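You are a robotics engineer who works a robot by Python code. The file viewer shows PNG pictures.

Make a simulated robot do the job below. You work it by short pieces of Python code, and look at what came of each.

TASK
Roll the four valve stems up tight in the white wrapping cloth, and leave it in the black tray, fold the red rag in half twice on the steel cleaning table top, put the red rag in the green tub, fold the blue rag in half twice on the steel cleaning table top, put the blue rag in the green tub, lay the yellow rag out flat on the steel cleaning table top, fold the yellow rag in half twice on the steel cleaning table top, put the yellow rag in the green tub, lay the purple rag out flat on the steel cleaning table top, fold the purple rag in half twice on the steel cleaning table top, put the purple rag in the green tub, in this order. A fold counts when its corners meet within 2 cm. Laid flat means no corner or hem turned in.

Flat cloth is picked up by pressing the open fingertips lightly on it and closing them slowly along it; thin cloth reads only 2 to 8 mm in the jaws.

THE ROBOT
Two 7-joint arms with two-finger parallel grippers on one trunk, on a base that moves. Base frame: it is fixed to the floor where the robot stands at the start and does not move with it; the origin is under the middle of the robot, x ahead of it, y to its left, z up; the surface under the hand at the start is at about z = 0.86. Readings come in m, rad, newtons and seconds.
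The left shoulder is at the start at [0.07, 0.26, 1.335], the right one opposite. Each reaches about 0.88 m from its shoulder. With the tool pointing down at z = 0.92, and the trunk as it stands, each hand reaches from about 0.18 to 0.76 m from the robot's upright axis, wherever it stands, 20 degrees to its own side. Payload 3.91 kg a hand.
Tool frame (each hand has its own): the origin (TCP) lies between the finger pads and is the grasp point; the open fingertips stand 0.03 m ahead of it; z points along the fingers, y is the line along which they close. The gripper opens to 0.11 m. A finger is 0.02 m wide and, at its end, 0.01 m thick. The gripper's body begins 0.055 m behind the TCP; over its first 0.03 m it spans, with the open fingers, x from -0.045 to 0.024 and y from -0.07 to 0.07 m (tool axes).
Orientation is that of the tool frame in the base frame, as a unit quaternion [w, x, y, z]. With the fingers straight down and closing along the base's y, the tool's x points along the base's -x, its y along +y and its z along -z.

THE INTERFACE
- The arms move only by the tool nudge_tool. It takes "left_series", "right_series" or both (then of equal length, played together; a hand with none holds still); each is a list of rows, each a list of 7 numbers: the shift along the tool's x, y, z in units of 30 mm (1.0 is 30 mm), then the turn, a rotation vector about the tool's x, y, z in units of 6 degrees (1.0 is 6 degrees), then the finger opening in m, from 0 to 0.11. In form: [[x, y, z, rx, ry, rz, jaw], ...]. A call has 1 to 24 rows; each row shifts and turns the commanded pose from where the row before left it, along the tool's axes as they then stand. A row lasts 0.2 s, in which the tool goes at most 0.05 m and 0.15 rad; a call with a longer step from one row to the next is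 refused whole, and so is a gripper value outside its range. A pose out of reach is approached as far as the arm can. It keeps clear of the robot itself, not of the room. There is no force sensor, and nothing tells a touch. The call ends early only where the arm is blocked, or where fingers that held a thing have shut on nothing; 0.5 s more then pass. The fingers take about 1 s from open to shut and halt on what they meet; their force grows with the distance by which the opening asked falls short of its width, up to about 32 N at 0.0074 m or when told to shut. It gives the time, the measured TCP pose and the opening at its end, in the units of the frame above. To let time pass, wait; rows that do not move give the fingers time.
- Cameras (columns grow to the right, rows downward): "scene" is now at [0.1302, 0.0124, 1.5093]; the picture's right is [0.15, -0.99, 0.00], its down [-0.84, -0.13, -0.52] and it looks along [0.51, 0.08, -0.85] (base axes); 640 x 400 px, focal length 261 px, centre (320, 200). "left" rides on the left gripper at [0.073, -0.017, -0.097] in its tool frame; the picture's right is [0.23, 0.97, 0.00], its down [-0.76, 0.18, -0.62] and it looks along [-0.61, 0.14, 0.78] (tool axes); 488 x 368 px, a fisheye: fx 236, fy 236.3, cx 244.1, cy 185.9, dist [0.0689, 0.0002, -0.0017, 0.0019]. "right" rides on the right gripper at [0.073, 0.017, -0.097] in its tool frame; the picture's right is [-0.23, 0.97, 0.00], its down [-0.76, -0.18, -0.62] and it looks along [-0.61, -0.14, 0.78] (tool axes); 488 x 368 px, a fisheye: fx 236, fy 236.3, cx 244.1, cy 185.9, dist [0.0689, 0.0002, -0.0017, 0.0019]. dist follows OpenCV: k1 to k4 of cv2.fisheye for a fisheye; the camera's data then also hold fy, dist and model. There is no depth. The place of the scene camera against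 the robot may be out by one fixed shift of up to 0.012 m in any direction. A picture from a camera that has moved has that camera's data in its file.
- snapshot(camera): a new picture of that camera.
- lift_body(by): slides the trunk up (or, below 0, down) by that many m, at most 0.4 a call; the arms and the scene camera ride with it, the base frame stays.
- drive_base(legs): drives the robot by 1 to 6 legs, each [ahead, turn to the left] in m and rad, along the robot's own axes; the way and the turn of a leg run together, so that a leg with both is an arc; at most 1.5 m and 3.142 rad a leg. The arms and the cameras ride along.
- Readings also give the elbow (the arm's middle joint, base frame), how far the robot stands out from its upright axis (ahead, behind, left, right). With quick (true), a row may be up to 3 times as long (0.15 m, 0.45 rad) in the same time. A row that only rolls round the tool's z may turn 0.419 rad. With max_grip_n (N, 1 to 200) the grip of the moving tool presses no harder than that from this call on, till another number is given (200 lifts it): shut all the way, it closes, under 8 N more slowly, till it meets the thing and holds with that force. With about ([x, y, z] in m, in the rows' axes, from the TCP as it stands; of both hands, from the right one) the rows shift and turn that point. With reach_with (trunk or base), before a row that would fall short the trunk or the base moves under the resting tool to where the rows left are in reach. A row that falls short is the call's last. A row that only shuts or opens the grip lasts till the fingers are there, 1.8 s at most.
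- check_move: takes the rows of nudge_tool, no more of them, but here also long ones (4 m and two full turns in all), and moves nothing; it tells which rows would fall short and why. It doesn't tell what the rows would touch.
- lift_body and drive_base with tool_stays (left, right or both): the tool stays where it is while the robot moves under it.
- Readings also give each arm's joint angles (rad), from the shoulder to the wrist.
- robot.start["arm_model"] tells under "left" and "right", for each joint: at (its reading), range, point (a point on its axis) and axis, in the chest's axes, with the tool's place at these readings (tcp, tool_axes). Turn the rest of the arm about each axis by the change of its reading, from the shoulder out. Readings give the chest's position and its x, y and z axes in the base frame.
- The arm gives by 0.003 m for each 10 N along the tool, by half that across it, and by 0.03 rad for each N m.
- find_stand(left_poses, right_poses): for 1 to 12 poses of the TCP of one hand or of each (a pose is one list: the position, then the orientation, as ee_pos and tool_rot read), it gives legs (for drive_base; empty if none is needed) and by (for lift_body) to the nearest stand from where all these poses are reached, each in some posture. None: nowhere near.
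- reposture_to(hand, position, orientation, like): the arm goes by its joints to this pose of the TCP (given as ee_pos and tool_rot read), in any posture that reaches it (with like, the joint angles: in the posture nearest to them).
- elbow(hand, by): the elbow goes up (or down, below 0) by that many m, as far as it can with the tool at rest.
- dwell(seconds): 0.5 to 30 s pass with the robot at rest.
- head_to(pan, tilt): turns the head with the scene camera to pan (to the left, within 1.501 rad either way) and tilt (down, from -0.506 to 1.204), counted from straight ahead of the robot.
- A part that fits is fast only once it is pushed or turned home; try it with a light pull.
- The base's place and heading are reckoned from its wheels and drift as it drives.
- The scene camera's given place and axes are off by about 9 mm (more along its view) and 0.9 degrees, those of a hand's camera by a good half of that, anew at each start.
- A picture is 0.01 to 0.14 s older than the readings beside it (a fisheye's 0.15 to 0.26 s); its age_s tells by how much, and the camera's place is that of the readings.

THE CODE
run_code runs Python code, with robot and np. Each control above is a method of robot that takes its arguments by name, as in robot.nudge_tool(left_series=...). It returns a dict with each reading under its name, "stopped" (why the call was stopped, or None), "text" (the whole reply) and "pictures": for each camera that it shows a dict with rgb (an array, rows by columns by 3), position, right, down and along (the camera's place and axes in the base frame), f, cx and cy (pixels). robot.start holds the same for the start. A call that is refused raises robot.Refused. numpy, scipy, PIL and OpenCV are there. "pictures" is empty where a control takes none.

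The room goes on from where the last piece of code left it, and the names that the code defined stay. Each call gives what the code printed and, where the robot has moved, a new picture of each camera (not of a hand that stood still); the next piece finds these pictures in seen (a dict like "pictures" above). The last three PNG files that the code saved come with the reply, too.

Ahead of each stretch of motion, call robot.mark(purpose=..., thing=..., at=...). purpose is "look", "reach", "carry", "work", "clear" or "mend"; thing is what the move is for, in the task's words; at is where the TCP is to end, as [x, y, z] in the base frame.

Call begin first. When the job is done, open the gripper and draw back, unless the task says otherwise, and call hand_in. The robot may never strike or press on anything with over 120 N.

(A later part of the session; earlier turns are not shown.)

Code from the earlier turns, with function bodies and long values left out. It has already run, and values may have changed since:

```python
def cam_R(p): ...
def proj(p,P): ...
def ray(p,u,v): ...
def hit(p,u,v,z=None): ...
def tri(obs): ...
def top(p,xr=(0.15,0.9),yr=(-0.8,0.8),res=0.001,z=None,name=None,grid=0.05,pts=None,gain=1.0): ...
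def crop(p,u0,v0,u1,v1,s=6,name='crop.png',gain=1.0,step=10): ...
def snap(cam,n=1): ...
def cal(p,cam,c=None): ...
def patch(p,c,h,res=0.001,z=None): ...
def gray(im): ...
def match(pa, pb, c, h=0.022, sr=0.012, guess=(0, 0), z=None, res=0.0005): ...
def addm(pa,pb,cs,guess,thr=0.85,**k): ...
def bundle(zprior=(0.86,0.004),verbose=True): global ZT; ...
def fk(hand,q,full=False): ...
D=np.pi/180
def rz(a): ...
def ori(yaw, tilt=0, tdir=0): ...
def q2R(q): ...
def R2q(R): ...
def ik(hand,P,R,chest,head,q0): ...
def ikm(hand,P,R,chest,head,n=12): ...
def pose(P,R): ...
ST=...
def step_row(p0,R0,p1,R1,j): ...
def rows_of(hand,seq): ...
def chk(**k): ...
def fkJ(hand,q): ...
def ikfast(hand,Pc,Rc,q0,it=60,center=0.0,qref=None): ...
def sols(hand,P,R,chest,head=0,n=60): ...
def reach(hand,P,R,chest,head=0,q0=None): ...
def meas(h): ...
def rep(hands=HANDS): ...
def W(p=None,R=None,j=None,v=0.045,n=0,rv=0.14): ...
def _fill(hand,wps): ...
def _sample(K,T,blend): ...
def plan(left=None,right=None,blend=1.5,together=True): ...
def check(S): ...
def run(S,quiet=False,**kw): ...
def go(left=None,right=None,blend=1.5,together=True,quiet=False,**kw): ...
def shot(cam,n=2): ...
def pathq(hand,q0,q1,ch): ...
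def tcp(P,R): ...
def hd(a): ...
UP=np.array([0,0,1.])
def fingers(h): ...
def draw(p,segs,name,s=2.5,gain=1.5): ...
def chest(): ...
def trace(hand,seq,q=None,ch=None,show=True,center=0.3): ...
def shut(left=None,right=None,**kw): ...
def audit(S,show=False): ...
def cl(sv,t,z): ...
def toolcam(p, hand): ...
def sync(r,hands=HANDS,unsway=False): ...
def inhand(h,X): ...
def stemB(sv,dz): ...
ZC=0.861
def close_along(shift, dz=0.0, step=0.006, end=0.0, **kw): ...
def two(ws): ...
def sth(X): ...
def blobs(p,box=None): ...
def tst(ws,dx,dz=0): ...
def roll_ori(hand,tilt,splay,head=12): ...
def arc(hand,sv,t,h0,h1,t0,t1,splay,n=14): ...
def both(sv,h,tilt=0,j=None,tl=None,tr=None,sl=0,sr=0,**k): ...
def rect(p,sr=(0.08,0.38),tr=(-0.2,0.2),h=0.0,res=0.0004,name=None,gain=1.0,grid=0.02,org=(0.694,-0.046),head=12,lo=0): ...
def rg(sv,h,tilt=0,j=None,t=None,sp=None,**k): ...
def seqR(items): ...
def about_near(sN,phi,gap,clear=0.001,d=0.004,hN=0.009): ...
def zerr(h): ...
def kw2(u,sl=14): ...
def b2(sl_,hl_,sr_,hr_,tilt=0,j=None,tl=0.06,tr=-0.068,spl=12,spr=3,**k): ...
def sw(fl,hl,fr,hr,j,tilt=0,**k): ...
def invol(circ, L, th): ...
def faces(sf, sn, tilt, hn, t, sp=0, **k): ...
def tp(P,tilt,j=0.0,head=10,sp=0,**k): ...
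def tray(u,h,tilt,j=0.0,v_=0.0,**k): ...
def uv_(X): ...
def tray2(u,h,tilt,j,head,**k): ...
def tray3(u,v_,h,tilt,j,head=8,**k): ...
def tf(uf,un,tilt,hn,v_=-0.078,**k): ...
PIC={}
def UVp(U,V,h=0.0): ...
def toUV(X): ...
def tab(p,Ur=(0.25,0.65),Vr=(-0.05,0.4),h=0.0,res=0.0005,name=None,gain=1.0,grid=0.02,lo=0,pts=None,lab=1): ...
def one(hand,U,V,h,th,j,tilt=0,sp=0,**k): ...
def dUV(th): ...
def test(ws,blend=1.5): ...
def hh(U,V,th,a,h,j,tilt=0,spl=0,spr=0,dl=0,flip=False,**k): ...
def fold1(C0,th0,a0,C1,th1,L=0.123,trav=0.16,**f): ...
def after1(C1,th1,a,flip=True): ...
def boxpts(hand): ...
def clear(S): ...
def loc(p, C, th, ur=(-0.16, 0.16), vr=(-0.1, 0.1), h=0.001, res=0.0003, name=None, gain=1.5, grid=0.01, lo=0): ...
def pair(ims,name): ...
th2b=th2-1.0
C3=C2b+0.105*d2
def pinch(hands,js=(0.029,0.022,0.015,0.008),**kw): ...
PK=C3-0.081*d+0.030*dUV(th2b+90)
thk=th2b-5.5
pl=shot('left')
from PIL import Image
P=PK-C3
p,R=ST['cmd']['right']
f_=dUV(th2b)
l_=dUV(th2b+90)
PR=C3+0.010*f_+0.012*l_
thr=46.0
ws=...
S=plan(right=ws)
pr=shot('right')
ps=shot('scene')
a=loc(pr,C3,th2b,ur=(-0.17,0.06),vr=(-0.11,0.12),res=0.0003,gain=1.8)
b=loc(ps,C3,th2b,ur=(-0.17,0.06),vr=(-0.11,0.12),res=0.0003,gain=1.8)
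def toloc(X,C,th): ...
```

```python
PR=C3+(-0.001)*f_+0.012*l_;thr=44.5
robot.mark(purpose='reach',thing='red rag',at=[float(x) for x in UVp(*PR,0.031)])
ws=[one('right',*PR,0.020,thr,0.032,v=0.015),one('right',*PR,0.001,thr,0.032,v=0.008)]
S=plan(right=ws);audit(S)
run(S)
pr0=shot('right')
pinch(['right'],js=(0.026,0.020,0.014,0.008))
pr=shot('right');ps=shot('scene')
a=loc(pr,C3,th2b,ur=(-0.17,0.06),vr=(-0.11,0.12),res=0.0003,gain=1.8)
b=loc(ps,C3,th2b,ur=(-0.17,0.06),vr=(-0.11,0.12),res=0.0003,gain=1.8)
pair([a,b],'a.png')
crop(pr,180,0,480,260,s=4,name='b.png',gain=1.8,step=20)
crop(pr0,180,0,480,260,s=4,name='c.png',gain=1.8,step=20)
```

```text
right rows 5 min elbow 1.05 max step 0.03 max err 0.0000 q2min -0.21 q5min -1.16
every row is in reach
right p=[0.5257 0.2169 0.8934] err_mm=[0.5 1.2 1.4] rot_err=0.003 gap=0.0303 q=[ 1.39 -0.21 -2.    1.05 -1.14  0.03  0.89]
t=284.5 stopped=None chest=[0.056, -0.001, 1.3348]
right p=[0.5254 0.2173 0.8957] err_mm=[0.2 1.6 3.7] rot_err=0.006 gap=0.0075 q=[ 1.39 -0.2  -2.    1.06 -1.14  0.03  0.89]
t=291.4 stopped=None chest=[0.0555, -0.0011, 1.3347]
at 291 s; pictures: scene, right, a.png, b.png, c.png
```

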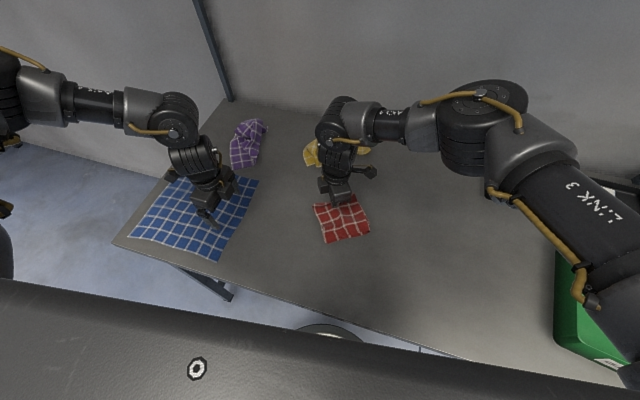

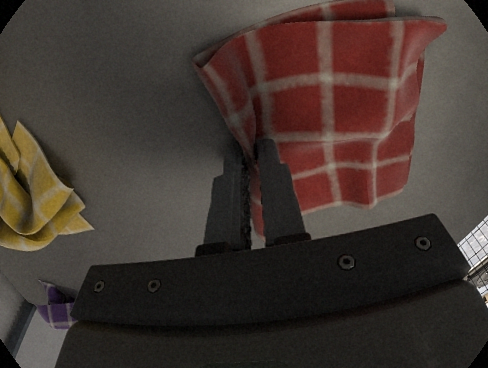

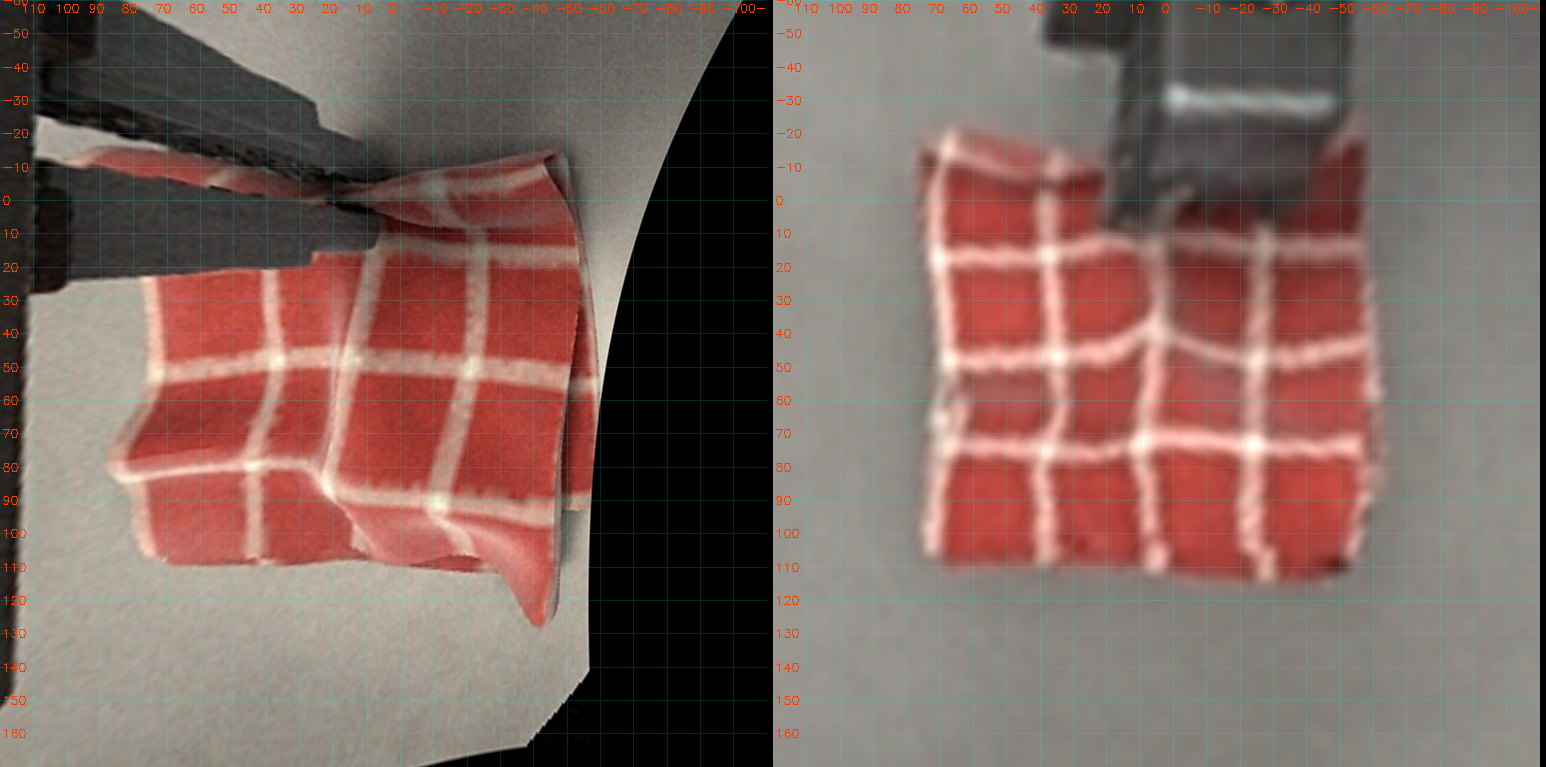

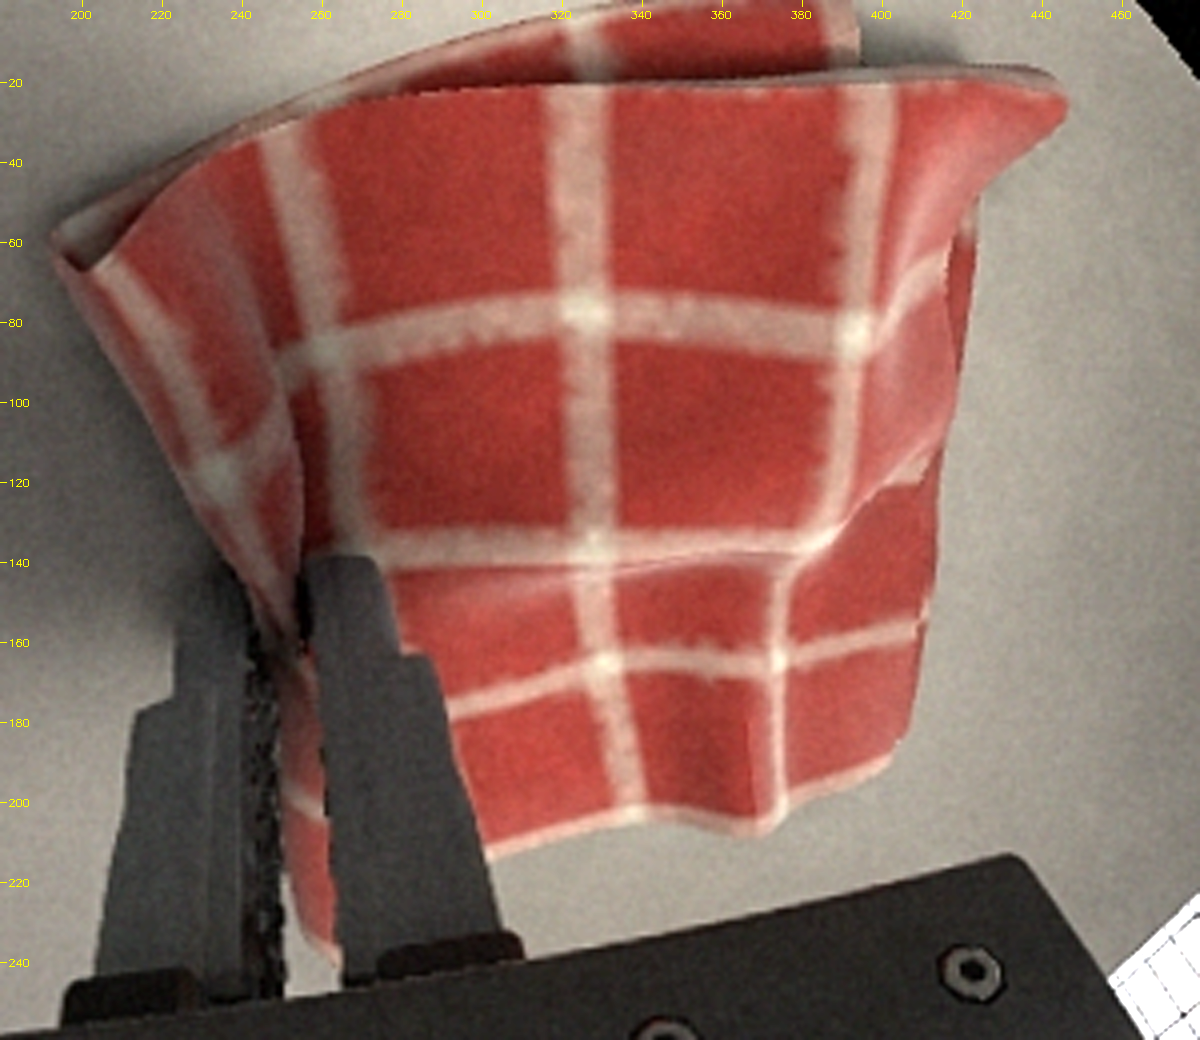

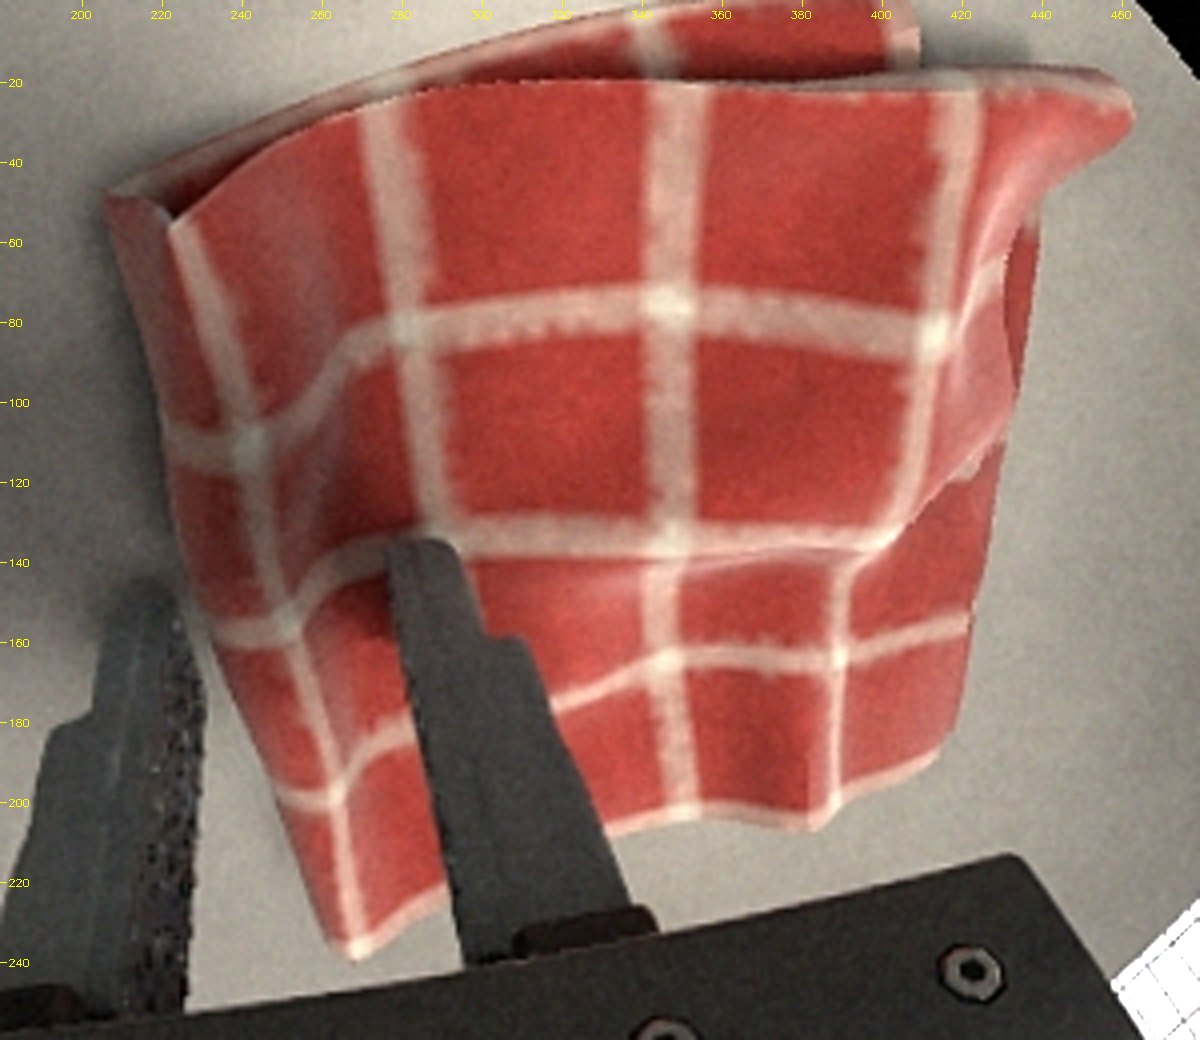

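```python
ST['jaw']['right']=0.0
wr=[one('right',*(PR-0.002*f_),0.015,thr,0.0,v=0.01),one('right',*(PR-0.02*f_),0.07,thr,0.0,v=0.025),one('right',*(PR-0.07*f_-0.02*l_),0.135,thr-4,0.0,v=0.03),one('right',*(PR-0.10*f_-0.07*l_),0.185,thr-12,0.0,v=0.03)]
wl=[one('left',0.437,0.372,0.012,12,0.108,v=0.01),one('left',0.437,0.372,-0.0012,12,0.108,v=0.005)]
S=plan(left=wl,right=wr,together=False);audit(S);print(clear(S).min())
robot.mark(purpose='carry',thing='red rag',at=[0.63,-0.47,0.90])
run(S)
pr=shot('right');ps=shot('scene');pl=shot('left')
crop(ps,300,140,460,290,s=7,name='a.png',gain=1.5,step=20)
Image.fromarray(np.clip(pr['rgb']*1.5,0,255).astype(np.uint8)).resize((976,736),Image.LANCZOS).save('b.png')
```

```text
left rows 11 min elbow 1.86 max step 0.03 max err 0.0000 q2min 0.80 q5min -1.11
right rows 11 min elbow 1.06 max step 0.13 max err 0.0000 q2min -0.20 q5min -1.16
every row is in reach
0.173
left p=[0.3512 0.4551 0.8914] err_mm=[1.1 0.4 1.6] rot_err=0.002 gap=0.1054 q=[ 1.46  0.76 -2.11  1.87 -0.99 -0.25  0.91]
right p=[0.5079 0.0958 1.076 ] err_mm=[-0.3  0.9 -0. ] rot_err=0.005 gap=0.0037 q=[ 1.82  0.16 -1.9   1.9  -1.22  0.14  1.52]
t=294.7 stopped=None chest=[0.0557, -0.0016, 1.3353]
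at 295 s; pictures: scene, right, left, a.png, b.png
```

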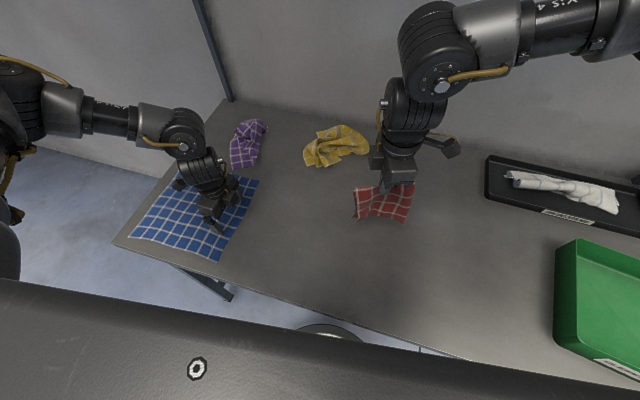

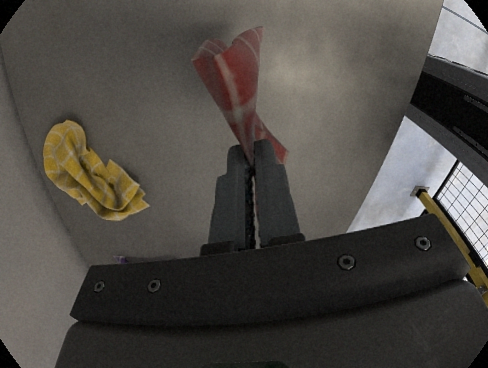

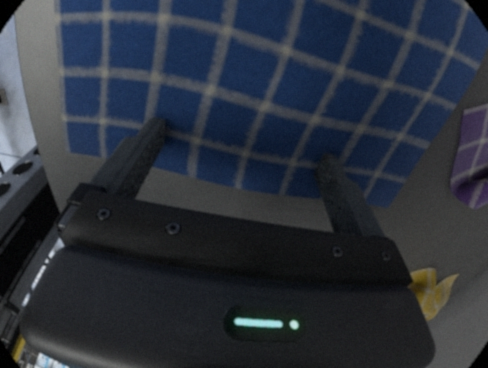

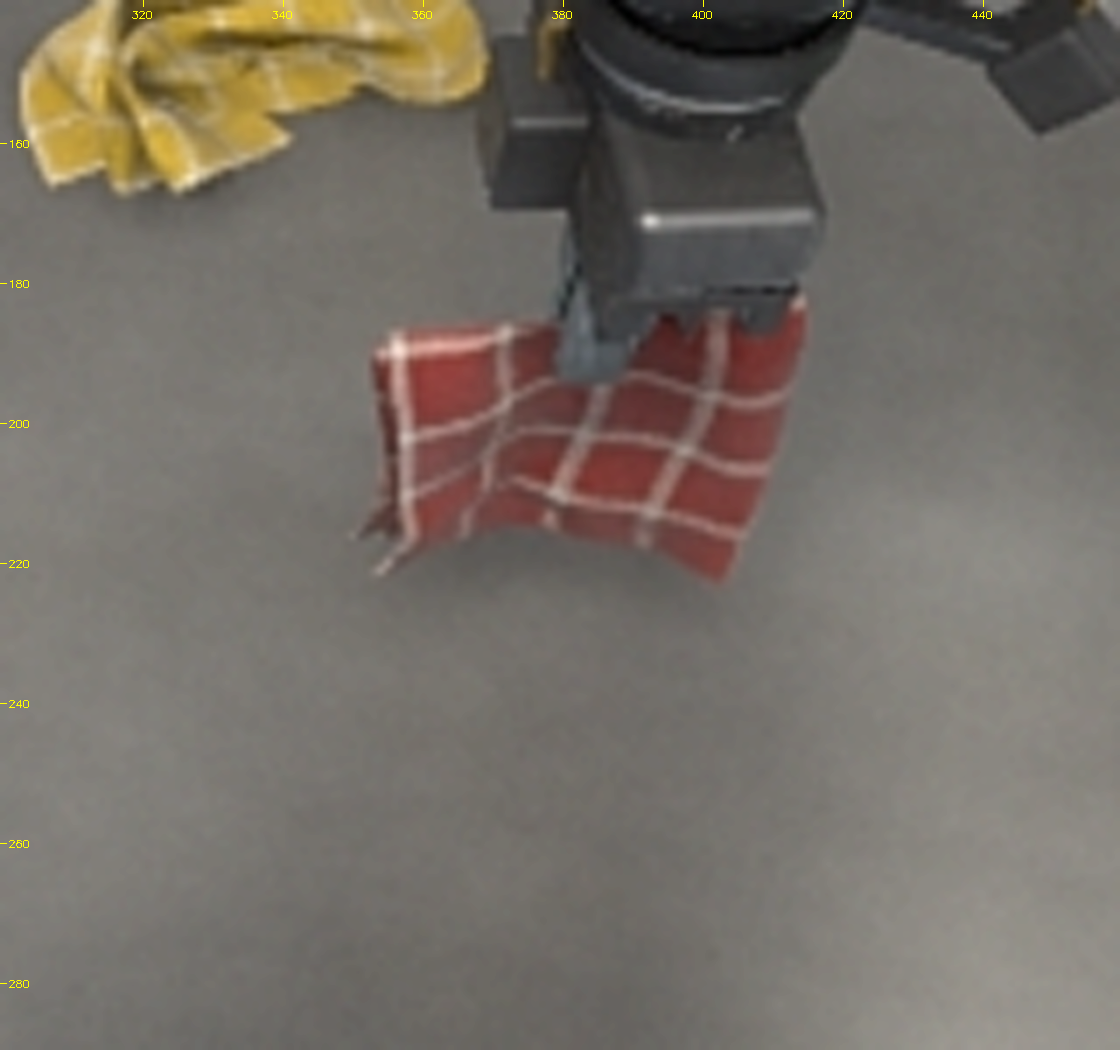

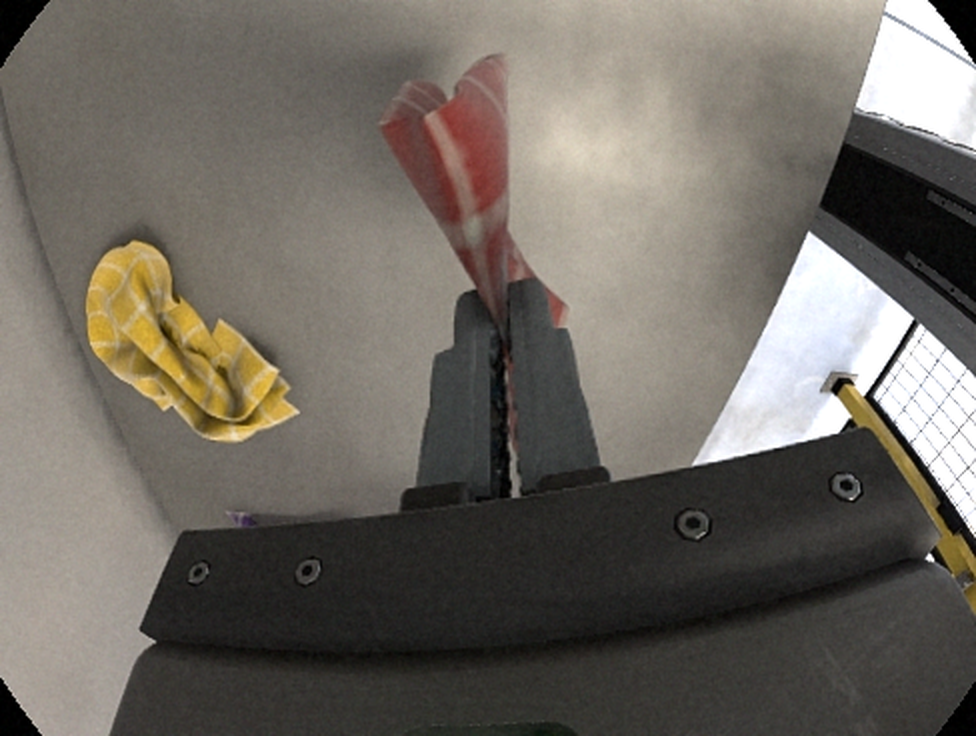

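```python
def B3(x,y,h): return np.array([x,y,ZC+h])
wr=[tp(B3(0.555,-0.05,0.215),0,0.0,head=24,v=0.035),tp(B3(0.57,-0.25,0.225),0,0.0,head=13,v=0.04),tp(B3(0.535,-0.43,0.222),0,0.0,head=4,v=0.035),tp(B3(0.525,-0.468,0.205),0,0.0,head=3,v=0.015)]
wl=[one('left',0.437,0.36,-0.002,12,0.108,v=0.008),one('left',0.437,0.075,-0.002,12,0.108,v=0.022),one('left',0.437,0.052,-0.002,12,0.108,v=0.01)]
S=plan(left=wl,right=wr,together=False);audit(S);print(clear(S).min())
for h in S:
    o=trace(h,S[h],show=False);print(h,'q7 range %.2f %.2f'%(o[:,6].min(),o[:,6].max()),'q4 max %.2f'%o[:,3].max(),'end',np.round(o[-1,:7],2))
rimpts=[(0.692,-0.349),(0.703,-0.582),(0.47,-0.602),(0.449,-0.359)]
top(ps,xr=(0.35,0.85),yr=(-0.65,-0.15),res=0.0006,z=0.93,name='a.png',pts=rimpts)
```

```text
left rows 20 min elbow 1.72 max step 0.07 max err 0.0000 q2min -0.05 q5min -1.14
right rows 20 min elbow 1.86 max step 0.20 max err 0.0912 q2min 0.16 q5min -1.45
right hand would fall short: row 14, 15, 16, 17, 18, 19, 20 (row 14: joint 3, 5 at its end (1 is at the shoulder); short by 0.008 m and 0.0 rad; another posture of the arm reaches the last pose; with reach_with the robot looks for a place from which the rows are in reach)
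0.304
left q7 range 0.88 1.61 q4 max 1.92 end [ 1.4  -0.05 -2.04  1.72 -1.14 -0.24  1.61]
right q7 range 0.64 1.55 q4 max 2.25 end [ 2.39  1.49 -2.55  1.86 -1.45  0.04  0.64]
at 295 s; pictures: scene, a.png
```

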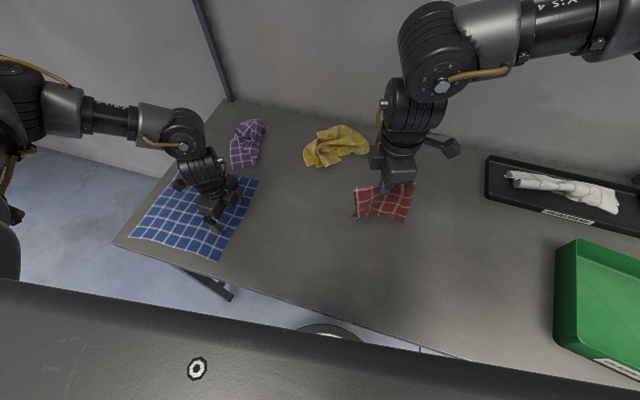

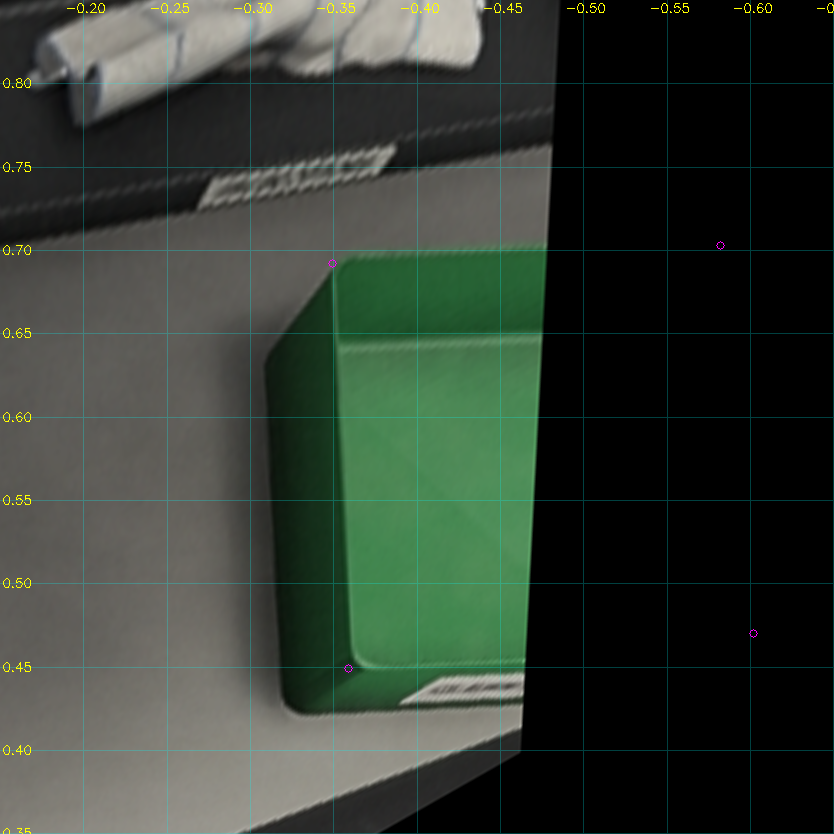

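```python
def tq(P,head,lean,j=0.0,ldir=None,**k):
    R=ori(head+90,lean,head if ldir is None else ldir);return W(tcp(P,R),R,j,**k)
def summ(S):
    for h in S:
        o=trace(h,S[h],show=False);print(h,len(S[h]),'min',np.round(o[:,:7].min(0),2),'max',np.round(o[:,:7].max(0),2),'step %.2f err %.4f'%(o[1:,7].max(),o[:,8].max()))
print([np.round(r,2) for r in robot.start['arm_model']['right']['range']] if 'range' in robot.start['arm_model']['right'] else robot.start['arm_model']['right'])
for lean in (10,15,20,25):
    wr=[tq(B3(0.565,-0.05,0.215),24,lean*0.5,v=0.035),tq(B3(0.59,-0.25,0.222),13,lean,v=0.04),tq(B3(0.545,-0.43,0.218),4,lean,v=0.035),tq(B3(0.525,-0.468,0.20),3,lean,v=0.015),
        tq(B3(0.515,-0.472,0.135),3,lean*0.8,v=0.02),tq(B3(0.54,-0.471,0.112),3,lean*0.6,v=0.02),tq(B3(0.62,-0.467,0.025),3,0,v=0.02),tq(B3(0.638,-0.466,0.012),3,0,v=0.01)]
    S=plan(right=wr);print(lean);summ(S);print(check({'right':S['right'][:24]}))
```

```text
[array([-1.15,  2.97]), array([-0.4 ,  2.57]), array([-2.57,  2.57]), array([0.03, 2.51]), array([-1.47,  1.47]), array([-2.01,  2.01]), array([-3.,  3.])]
10
right 33 min [-0.02  0.16 -2.55  1.37 -1.45 -0.13  0.32] max [ 2.57  2.01 -0.5   2.31 -0.72  0.16  1.56] step 1.63 err 0.0904
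right hand would fall short: row 14, 15, 16, 17, 18, 19 (row 14: joint 3, 5 at its end (1 is at the shoulder); short by 0.025 m and 0.017 rad; another posture of the arm reaches the last pose; with reach_with the robot looks for a place from which the rows are in reach)
15
right 33 min [ 0.09  0.16 -2.55  1.37 -1.45 -0.2   0.32] max [ 2.63  2.05 -0.58  2.38 -0.64  0.16  1.57] step 1.59 err 0.0880
right hand would fall short: row 14, 15, 16, 17, 18, 19 (row 14: joint 3, 5 at its end (1 is at the shoulder); short by 0.033 m and 0.035 rad; another posture of the arm reaches the last pose; with reach_with the robot looks for a place from which the rows are in reach)
20
right 33 min [ 0.17  0.16 -2.15  1.37 -1.45 -0.24  0.32] max [ 2.07  2.08 -0.38  2.44 -0.56  0.15  1.59] step 1.57 err 0.0013
right hand would fall short: row 13, 14, 15, 16, 17, 18, 19 (row 13: joint 5 at its end (1 is at the shoulder); short by 0.007 m and 0.0 rad; another posture of the arm reaches the last pose; with reach_with the robot looks for a place from which the rows are in reach)
25
right 33 min [ 0.21  0.16 -2.22  1.37 -1.42 -0.35  0.32] max [ 2.21  2.1  -0.73  2.49 -0.46  0.15  1.6 ] step 0.52 err 0.0018
every row is in reach
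at 295 s; pictures: scene
```

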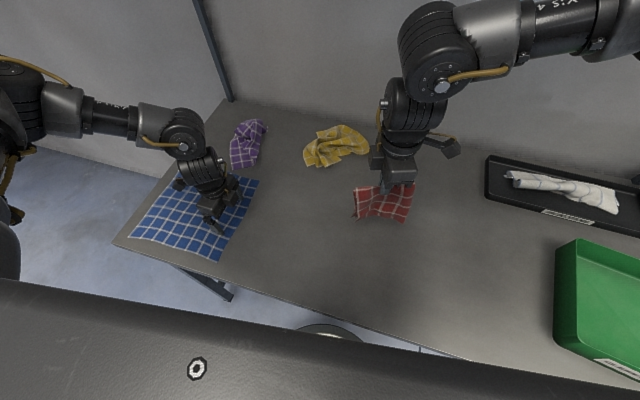

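```python
def full(S):
    # chain check in pieces is not possible, so use my model plus the first 24 rows by the robot
    summ(S);print(check({h:v[:24] for h,v in S.items()})[:200])
for lean in (0,10,18):
    wr=[tq(B3(0.575,-0.03,0.208),10,lean*0.5,ldir=10,v=0.035),tq(B3(0.61,-0.22,0.212),-38,lean,ldir=-10,v=0.035),tq(B3(0.585,-0.37,0.208),-80,lean,ldir=-40,v=0.03),tq(B3(0.578,-0.408,0.195),-87,lean,ldir=-60,v=0.015),
        tq(B3(0.578,-0.412,0.135),-87,lean*0.7,ldir=-80,v=0.02),tq(B3(0.579,-0.437,0.112),-87,lean*0.5,v=0.02),tq(B3(0.583,-0.515,0.025),-87,0,v=0.02),tq(B3(0.584,-0.533,0.012),-87,0,v=0.01)]
    S=plan(right=wr);print('side',lean);full(S)
for lean in (0,10):
    wr=[tq(B3(0.585,-0.05,0.208),24,lean*0.5,v=0.035),tq(B3(0.66,-0.25,0.212),13,lean,v=0.04),tq(B3(0.655,-0.42,0.208),4,lean,v=0.035),tq(B3(0.645,-0.462,0.195),3,lean,v=0.015),
        tq(B3(0.645,-0.465,0.135),3,lean*0.5,v=0.02),tq(B3(0.62,-0.467,0.112),3,0,v=0.02),tq(B3(0.54,-0.471,0.025),3,0,v=0.02),tq(B3(0.522,-0.472,0.012),3,0,v=0.01)]
    S=plan(right=wr);print('back',lean);full(S)
```

```text
side 0
right 33 min [ 0.55  0.16 -2.55  1.42 -1.45 -0.08  1.56] max [ 2.47  1.54 -1.1   2.09 -1.02  0.18  2.36] step 0.50 err 0.0100
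right hand would fall short: row 19 (row 19: joint 3, 5 at its end (1 is at the shoulder); short by 0.014 m and 0.035 rad; another posture of the arm reaches the last pose; with reach_with the robot l
side 10
right 33 min [ 0.57  0.16 -2.55  1.42 -1.45 -0.15  1.57] max [ 2.46  1.52 -1.11  2.24 -1.02  0.16  2.53] step 0.30 err 0.0110
right hand would fall short: row 18, 19 (row 18: joint 3, 5 at its end (1 is at the shoulder); short by 0.004 m and 0.017 rad; another posture of the arm reaches the last pose; with reach_with the rob
side 18
right 33 min [ 0.57  0.16 -2.55  1.42 -1.45 -0.24  1.57] max [ 2.4   1.52 -1.12  2.35 -1.02  0.16  2.69] step 0.24 err 0.0141
right hand would fall short: row 18 (row 18: joint 3, 5 at its end (1 is at the shoulder); short by 0.008 m and 0.035 rad; another posture of the arm reaches the last pose; with reach_with the robot l
back 0
right 33 min [ 0.33  0.16 -2.35  1.52 -1.45 -0.15  0.4 ] max [ 2.24  1.57 -1.02  2.02 -0.9   0.19  1.54] step 0.28 err 0.0000
every row is in reach
back 10
right 33 min [ 0.32  0.16 -2.12  1.6  -1.45 -0.15  0.42] max [ 2.13  1.57 -1.01  2.12 -0.9   0.16  1.54] step 0.40 err 0.0000
every row is in reach
at 295 s; pictures: scene
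```

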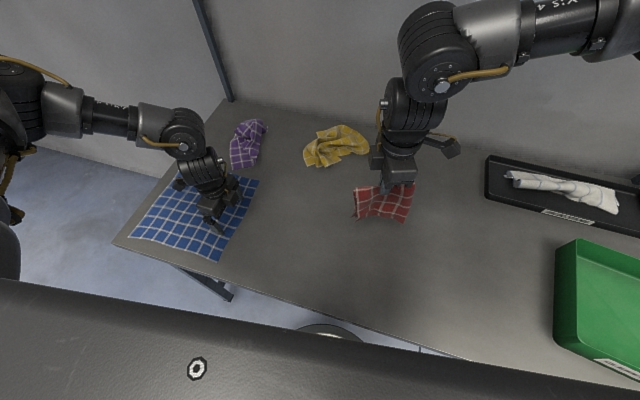

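```python
np.set_printoptions(linewidth=200,precision=2,suppress=True)
wr=[tq(B3(0.585,-0.05,0.205),24,0,v=0.035),tq(B3(0.66,-0.25,0.208),13,0,v=0.04),tq(B3(0.655,-0.41,0.205),4,0,v=0.035),tq(B3(0.648,-0.455,0.18),3,0,v=0.02),
        tq(B3(0.648,-0.458,0.135),3,0,v=0.02),tq(B3(0.625,-0.46,0.112),3,0,v=0.02),tq(B3(0.545,-0.464,0.025),3,0,v=0.02),tq(B3(0.527,-0.465,0.012),3,0,v=0.01),
        tq(B3(0.525,-0.46,0.10),3,0,v=0.03),tq(B3(0.53,-0.30,0.105),3,0,v=0.04),tq(B3(0.47,-0.05,0.06),30,0,v=0.04)]
S=plan(right=wr);o=trace('right',S['right'],show=False)
for s,q in zip(S['right'],o): print(np.round(s[0],3),q)
np.set_printoptions(precision=4)
```

```text
[0.51 0.08 1.08] [ 1.9   0.16 -2.03  1.93 -1.08  0.17  1.54  0.13  0.  ]
[0.53 0.06 1.08] [ 1.92  0.23 -2.05  1.97 -1.08  0.17  1.52  0.08  0.  ]
[0.54 0.03 1.08] [ 1.94  0.32 -2.07  2.   -1.09  0.17  1.49  0.09  0.  ]
[ 0.56 -0.    1.09] [ 1.95  0.41 -2.09  2.01 -1.1   0.17  1.45  0.08  0.  ]
[ 0.58 -0.03  1.09] [ 1.97  0.49 -2.11  2.02 -1.12  0.17  1.4   0.08  0.  ]
[ 0.59 -0.07  1.1 ] [ 1.98  0.58 -2.13  2.02 -1.14  0.17  1.34  0.09  0.  ]
[ 0.6 -0.1  1.1] [ 1.99  0.67 -2.14  2.02 -1.16  0.17  1.27  0.09  0.  ]
[ 0.62 -0.14  1.1 ] [ 2.01  0.76 -2.16  2.   -1.2   0.17  1.2   0.09  0.  ]
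[ 0.63 -0.18  1.1 ] [ 2.02  0.85 -2.17  1.96 -1.23  0.17  1.11  0.09  0.  ]
[ 0.65 -0.21  1.1 ] [ 2.03  0.93 -2.18  1.9  -1.26  0.18  1.02  0.09  0.  ]
[ 0.66 -0.25  1.1 ] [ 2.03  1.   -2.18  1.85 -1.3   0.18  0.93  0.09  0.  ]
[ 0.66 -0.28  1.1 ] [ 2.04  1.07 -2.18  1.82 -1.34  0.17  0.86  0.08  0.  ]
[ 0.66 -0.32  1.1 ] [ 2.05  1.15 -2.16  1.78 -1.39  0.15  0.79  0.08  0.  ]
[ 0.66 -0.35  1.1 ] [ 2.04  1.22 -2.12  1.74 -1.44  0.13  0.71  0.08  0.  ]
[ 0.66 -0.39  1.1 ] [ 2.1   1.27 -2.19  1.69 -1.45  0.13  0.64  0.07  0.  ]
[ 0.65 -0.41  1.09] [ 2.14  1.31 -2.24  1.64 -1.45  0.13  0.58  0.06  0.  ]
[ 0.65 -0.43  1.08] [ 2.12  1.34 -2.23  1.61 -1.45  0.11  0.53  0.05  0.  ]
[ 0.65 -0.45  1.07] [ 2.06  1.38 -2.18  1.57 -1.45  0.09  0.48  0.05  0.  ]
[ 0.65 -0.46  1.06] [ 1.89  1.4  -2.01  1.54 -1.45  0.06  0.44  0.18  0.  ]
[ 0.65 -0.46  1.04] [ 1.7   1.4  -1.85  1.53 -1.42  0.03  0.43  0.19  0.  ]
[ 0.64 -0.46  1.02] [ 1.57  1.42 -1.75  1.54 -1.39  0.01  0.43  0.13  0.  ]
[ 0.63 -0.46  1.01] [ 1.45  1.45 -1.66  1.58 -1.36 -0.02  0.44  0.12  0.  ]
[ 0.61 -0.46  0.99] [ 1.32  1.47 -1.57  1.62 -1.32 -0.04  0.45  0.13  0.  ]
[ 0.6  -0.46  0.98] [ 1.19  1.49 -1.49  1.66 -1.27 -0.06  0.47  0.13  0.  ]
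[ 0.59 -0.46  0.96] [ 1.05  1.51 -1.41  1.69 -1.22 -0.07  0.48  0.14  0.  ]
[ 0.57 -0.46  0.95] [ 0.91  1.52 -1.34  1.72 -1.16 -0.09  0.48  0.14  0.  ]
[ 0.56 -0.46  0.93] [ 0.78  1.53 -1.27  1.75 -1.09 -0.11  0.49  0.13  0.  ]
[ 0.55 -0.46  0.92] [ 0.65  1.54 -1.21  1.77 -1.03 -0.13  0.49  0.13  0.  ]
[ 0.54 -0.46  0.91] [ 0.55  1.55 -1.15  1.78 -0.98 -0.14  0.5   0.1   0.  ]
[ 0.53 -0.47  0.91] [ 0.47  1.55 -1.1   1.8  -0.95 -0.15  0.5   0.08  0.  ]
[ 0.53 -0.46  0.92] [ 0.41  1.58 -1.03  1.84 -0.96 -0.15  0.52  0.07  0.  ]
[ 0.53 -0.46  0.95] [ 0.35  1.63 -0.92  1.9  -1.   -0.12  0.56  0.11  0.  ]
[ 0.53 -0.46  0.97] [ 0.23  1.7  -0.78  1.96 -1.02 -0.08  0.61  0.15  0.  ]
[ 0.53 -0.44  0.99] [ 0.09  1.71 -0.59  2.02 -1.06 -0.08  0.69  0.19  0.  ]
[ 0.53 -0.4   0.99] [ 0.15  1.57 -0.46  2.09 -1.3  -0.15  0.8   0.24  0.  ]
[ 0.53 -0.36  0.99] [ 0.77  1.47 -1.    2.15 -1.42 -0.19  0.95  0.62  0.  ]
[ 0.53 -0.32  0.99] [ 1.24  1.39 -1.49  2.2  -1.4  -0.2   1.1   0.49  0.  ]
[ 0.53 -0.28  0.99] [ 1.45  1.28 -1.75  2.25 -1.36 -0.21  1.23  0.26  0.  ]
[ 0.52 -0.25  0.99] [ 1.57  1.15 -1.94  2.29 -1.28 -0.25  1.31  0.19  0.  ]
[ 0.51 -0.21  0.98] [ 1.61  1.01 -2.06  2.31 -1.21 -0.28  1.39  0.14  0.  ]
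[ 0.5  -0.17  0.97] [ 1.63  0.86 -2.12  2.32 -1.16 -0.31  1.45  0.15  0.  ]
[ 0.49 -0.14  0.97] [ 1.62  0.71 -2.15  2.31 -1.12 -0.32  1.5   0.14  0.  ]
[ 0.48 -0.1   0.96] [ 1.61  0.58 -2.16  2.27 -1.1  -0.32  1.53  0.14  0.  ]
[ 0.47 -0.06  0.95] [ 1.6   0.46 -2.15  2.23 -1.09 -0.31  1.55  0.11  0.  ]
[ 0.47 -0.05  0.95] [ 1.6   0.42 -2.15  2.21 -1.09 -0.31  1.55  0.04  0.  ]
at 295 s; pictures: none, as the robot has not moved
```

```python
wr=[tq(B3(0.585,-0.05,0.205),24,0,v=0.035),tq(B3(0.66,-0.25,0.208),13,0,v=0.04),tq(B3(0.662,-0.41,0.205),4,0,v=0.03),tq(B3(0.660,-0.452,0.19),3,0,v=0.015)]
wl=[one('left',0.437,0.36,-0.002,12,0.108,v=0.008),one('left',0.437,0.075,-0.002,12,0.108,v=0.022),one('left',0.437,0.052,-0.002,12,0.108,v=0.01)]
S=plan(left=wl,right=wr,together=False);full(S)
assert 'short' not in check(S)
robot.mark(purpose='carry',thing='red rag',at=[0.527,-0.46,0.902])
run(S)
pr=shot('right');ps=shot('scene');pl=shot('left')
Image.fromarray(np.clip(pr['rgb']*1.5,0,255).astype(np.uint8)).resize((976,736),Image.LANCZOS).save('b.png')
top(pr,xr=(0.42,0.76),yr=(-0.63,-0.3),res=0.0005,z=0.865,name='a.png',gain=1.5,grid=0.02)
tab(ps,Ur=(0.25,0.65),Vr=(-0.05,0.4),res=0.0005,name='c.png',gain=1.5)
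```

```text
left 20 min [ 1.36 -0.05 -2.07  1.72 -1.14 -0.32  0.88] max [ 1.42  0.79 -1.96  1.92 -1.08 -0.24  1.61] step 0.07 err 0.0000
right 20 min [ 1.9   0.16 -2.22  1.51 -1.45  0.12  0.45] max [ 2.11  1.34 -2.03  2.02 -1.08  0.18  1.54] step 0.10 err 0.0000
every row is in reach
left p=[0.4175 0.142  0.8914] err_mm=[0.9 0.3 2.4] rot_err=0.003 gap=0.1054 q=[ 1.36 -0.03 -1.97  1.71 -1.21 -0.26  1.59]
right p=[ 0.6586 -0.4518  1.0804] err_mm=[-1.4  0.2 -0.6] rot_err=0.003 gap=0.0037 q=[ 2.09  1.35 -2.2   1.52 -1.45  0.11  0.45]
t=299.7 stopped=None chest=[0.0556, -0.0019, 1.334]
at 300 s; pictures: scene, right, left, b.png, a.png, c.png
```

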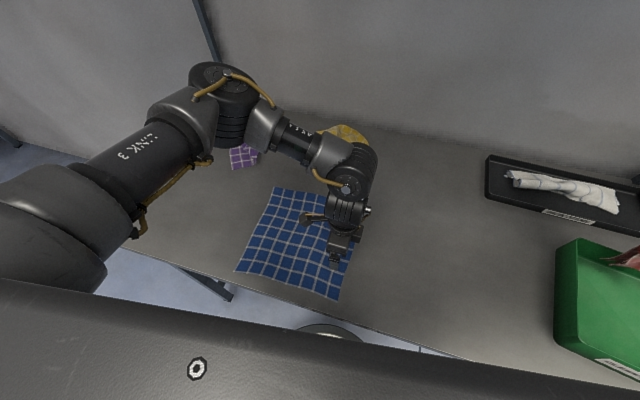

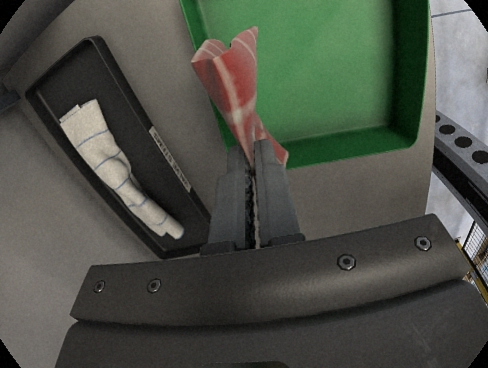

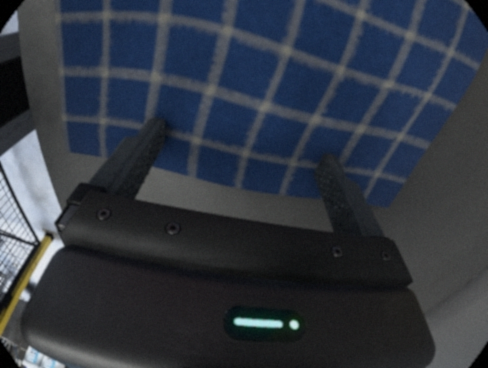

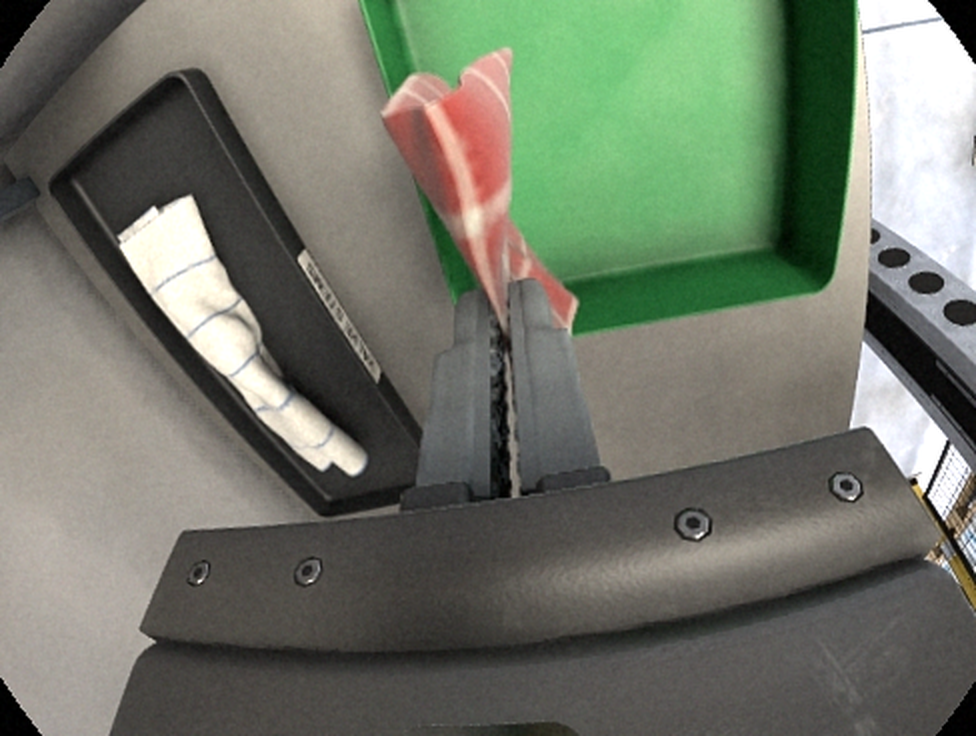

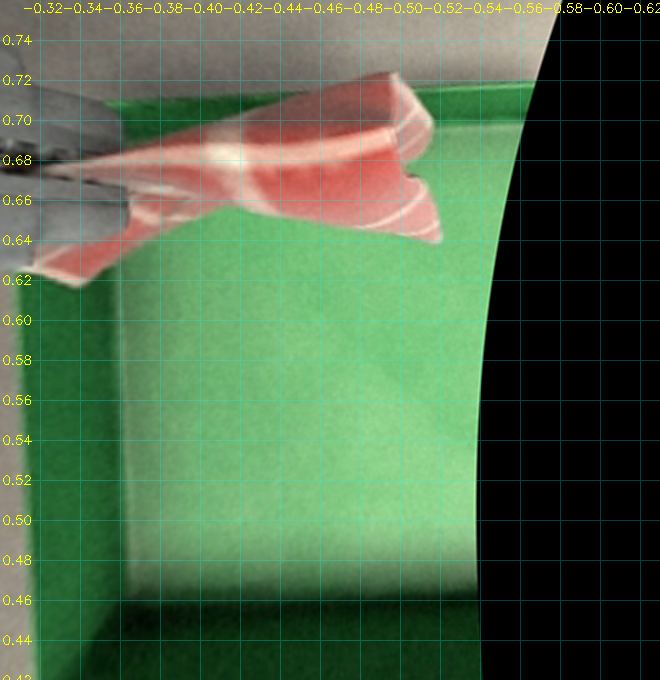

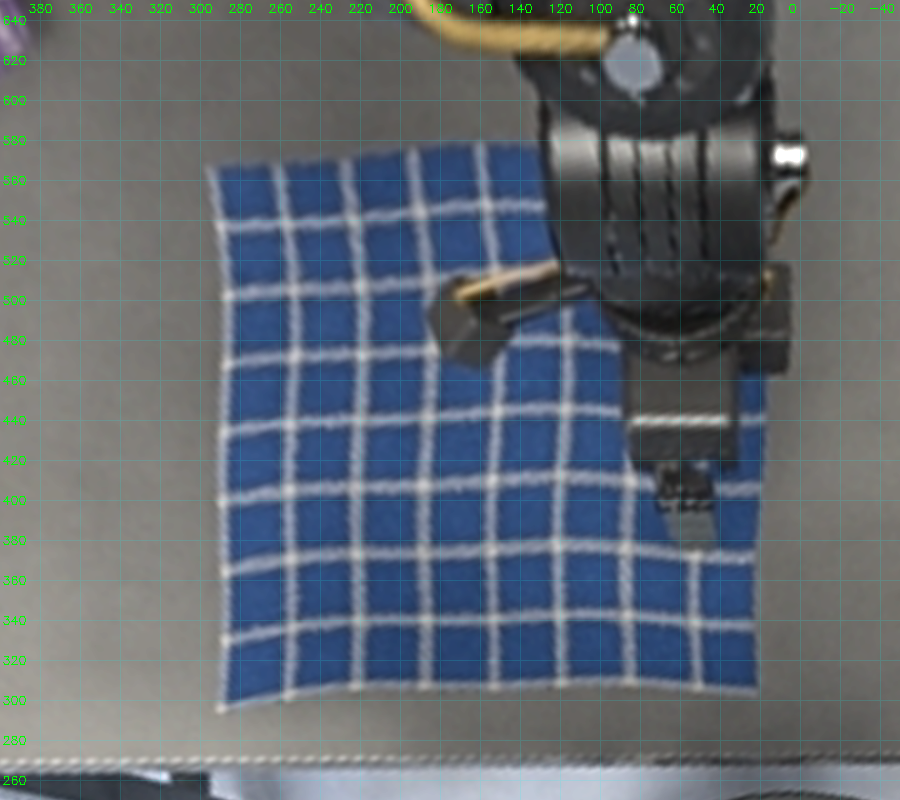

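```python
def tublay(x0,x1,y0,hb,L=0.118,head=3):
    # hb: height of what lies in the tub, above ZC
    P=lambda x,h:B3(x,y0+(x-x0)*np.tan(head*D),hb+h)
    return [tq(P(x0,L+0.006),head,0,v=0.02),tq(P(x0-0.028,L-0.014),head,0,v=0.02),tq(P(x1+0.018,0.017),head,0,v=0.022),tq(P(x1,0.007),head,0,v=0.01)],P
wr,Pt=tublay(0.668,0.527,-0.457,0.004)
C0=np.array([0.436,0.154]);th0=13.0
wl=[one('left',0.437,0.052,0.03,12,0.108,v=0.015),one('left',0.436,0.15,0.045,12,0.07,v=0.03),hh(*C0,th0,0.114,0.03,0.03,v=0.025)[0]]
S=plan(left=wl,right=wr,together=False);full(S)
assert 'short' not in check(S)
run(S)
pr=shot('right');pl=shot('left')
Image.fromarray(np.clip(pr['rgb']*1.5,0,255).astype(np.uint8)).resize((976,736),Image.LANCZOS).save('b.png')
top(pr,xr=(0.46,0.72),yr=(-0.58,-0.34),res=0.0003,z=0.867,name='a.png',gain=1.5,grid=0.02)
```

```text
left 15 min [ 1.41 -0.06 -2.1   1.73 -1.14 -0.27  1.3 ] max [ 1.55  0.53 -2.04  2.02 -1.09 -0.18  1.68] step 0.08 err 0.0000
right 15 min [ 0.41  1.35 -2.15  1.44 -1.45 -0.16  0.39] max [ 2.03  1.56 -1.06  1.81 -0.93  0.11  0.5 ] step 0.19 err 0.0000
every row is in reach
left p=[0.3697 0.3525 0.9203] err_mm=[ 0.9  0.1 -0.7] rot_err=0.005 gap=0.0292 q=[ 1.49  0.53 -2.06  2.01 -1.11 -0.28  1.29]
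right p=[ 0.5267 -0.4628  0.9016] err_mm=[-0.3  1.6 -0.4] rot_err=0.004 gap=0.0037 q=[ 1.57  1.55 -2.25  1.82 -0.89 -0.16  0.52]
t=303.3 stopped=None chest=[0.0564, -0.0013, 1.3356]
at 303 s; pictures: scene, right, left, b.png, a.png
```

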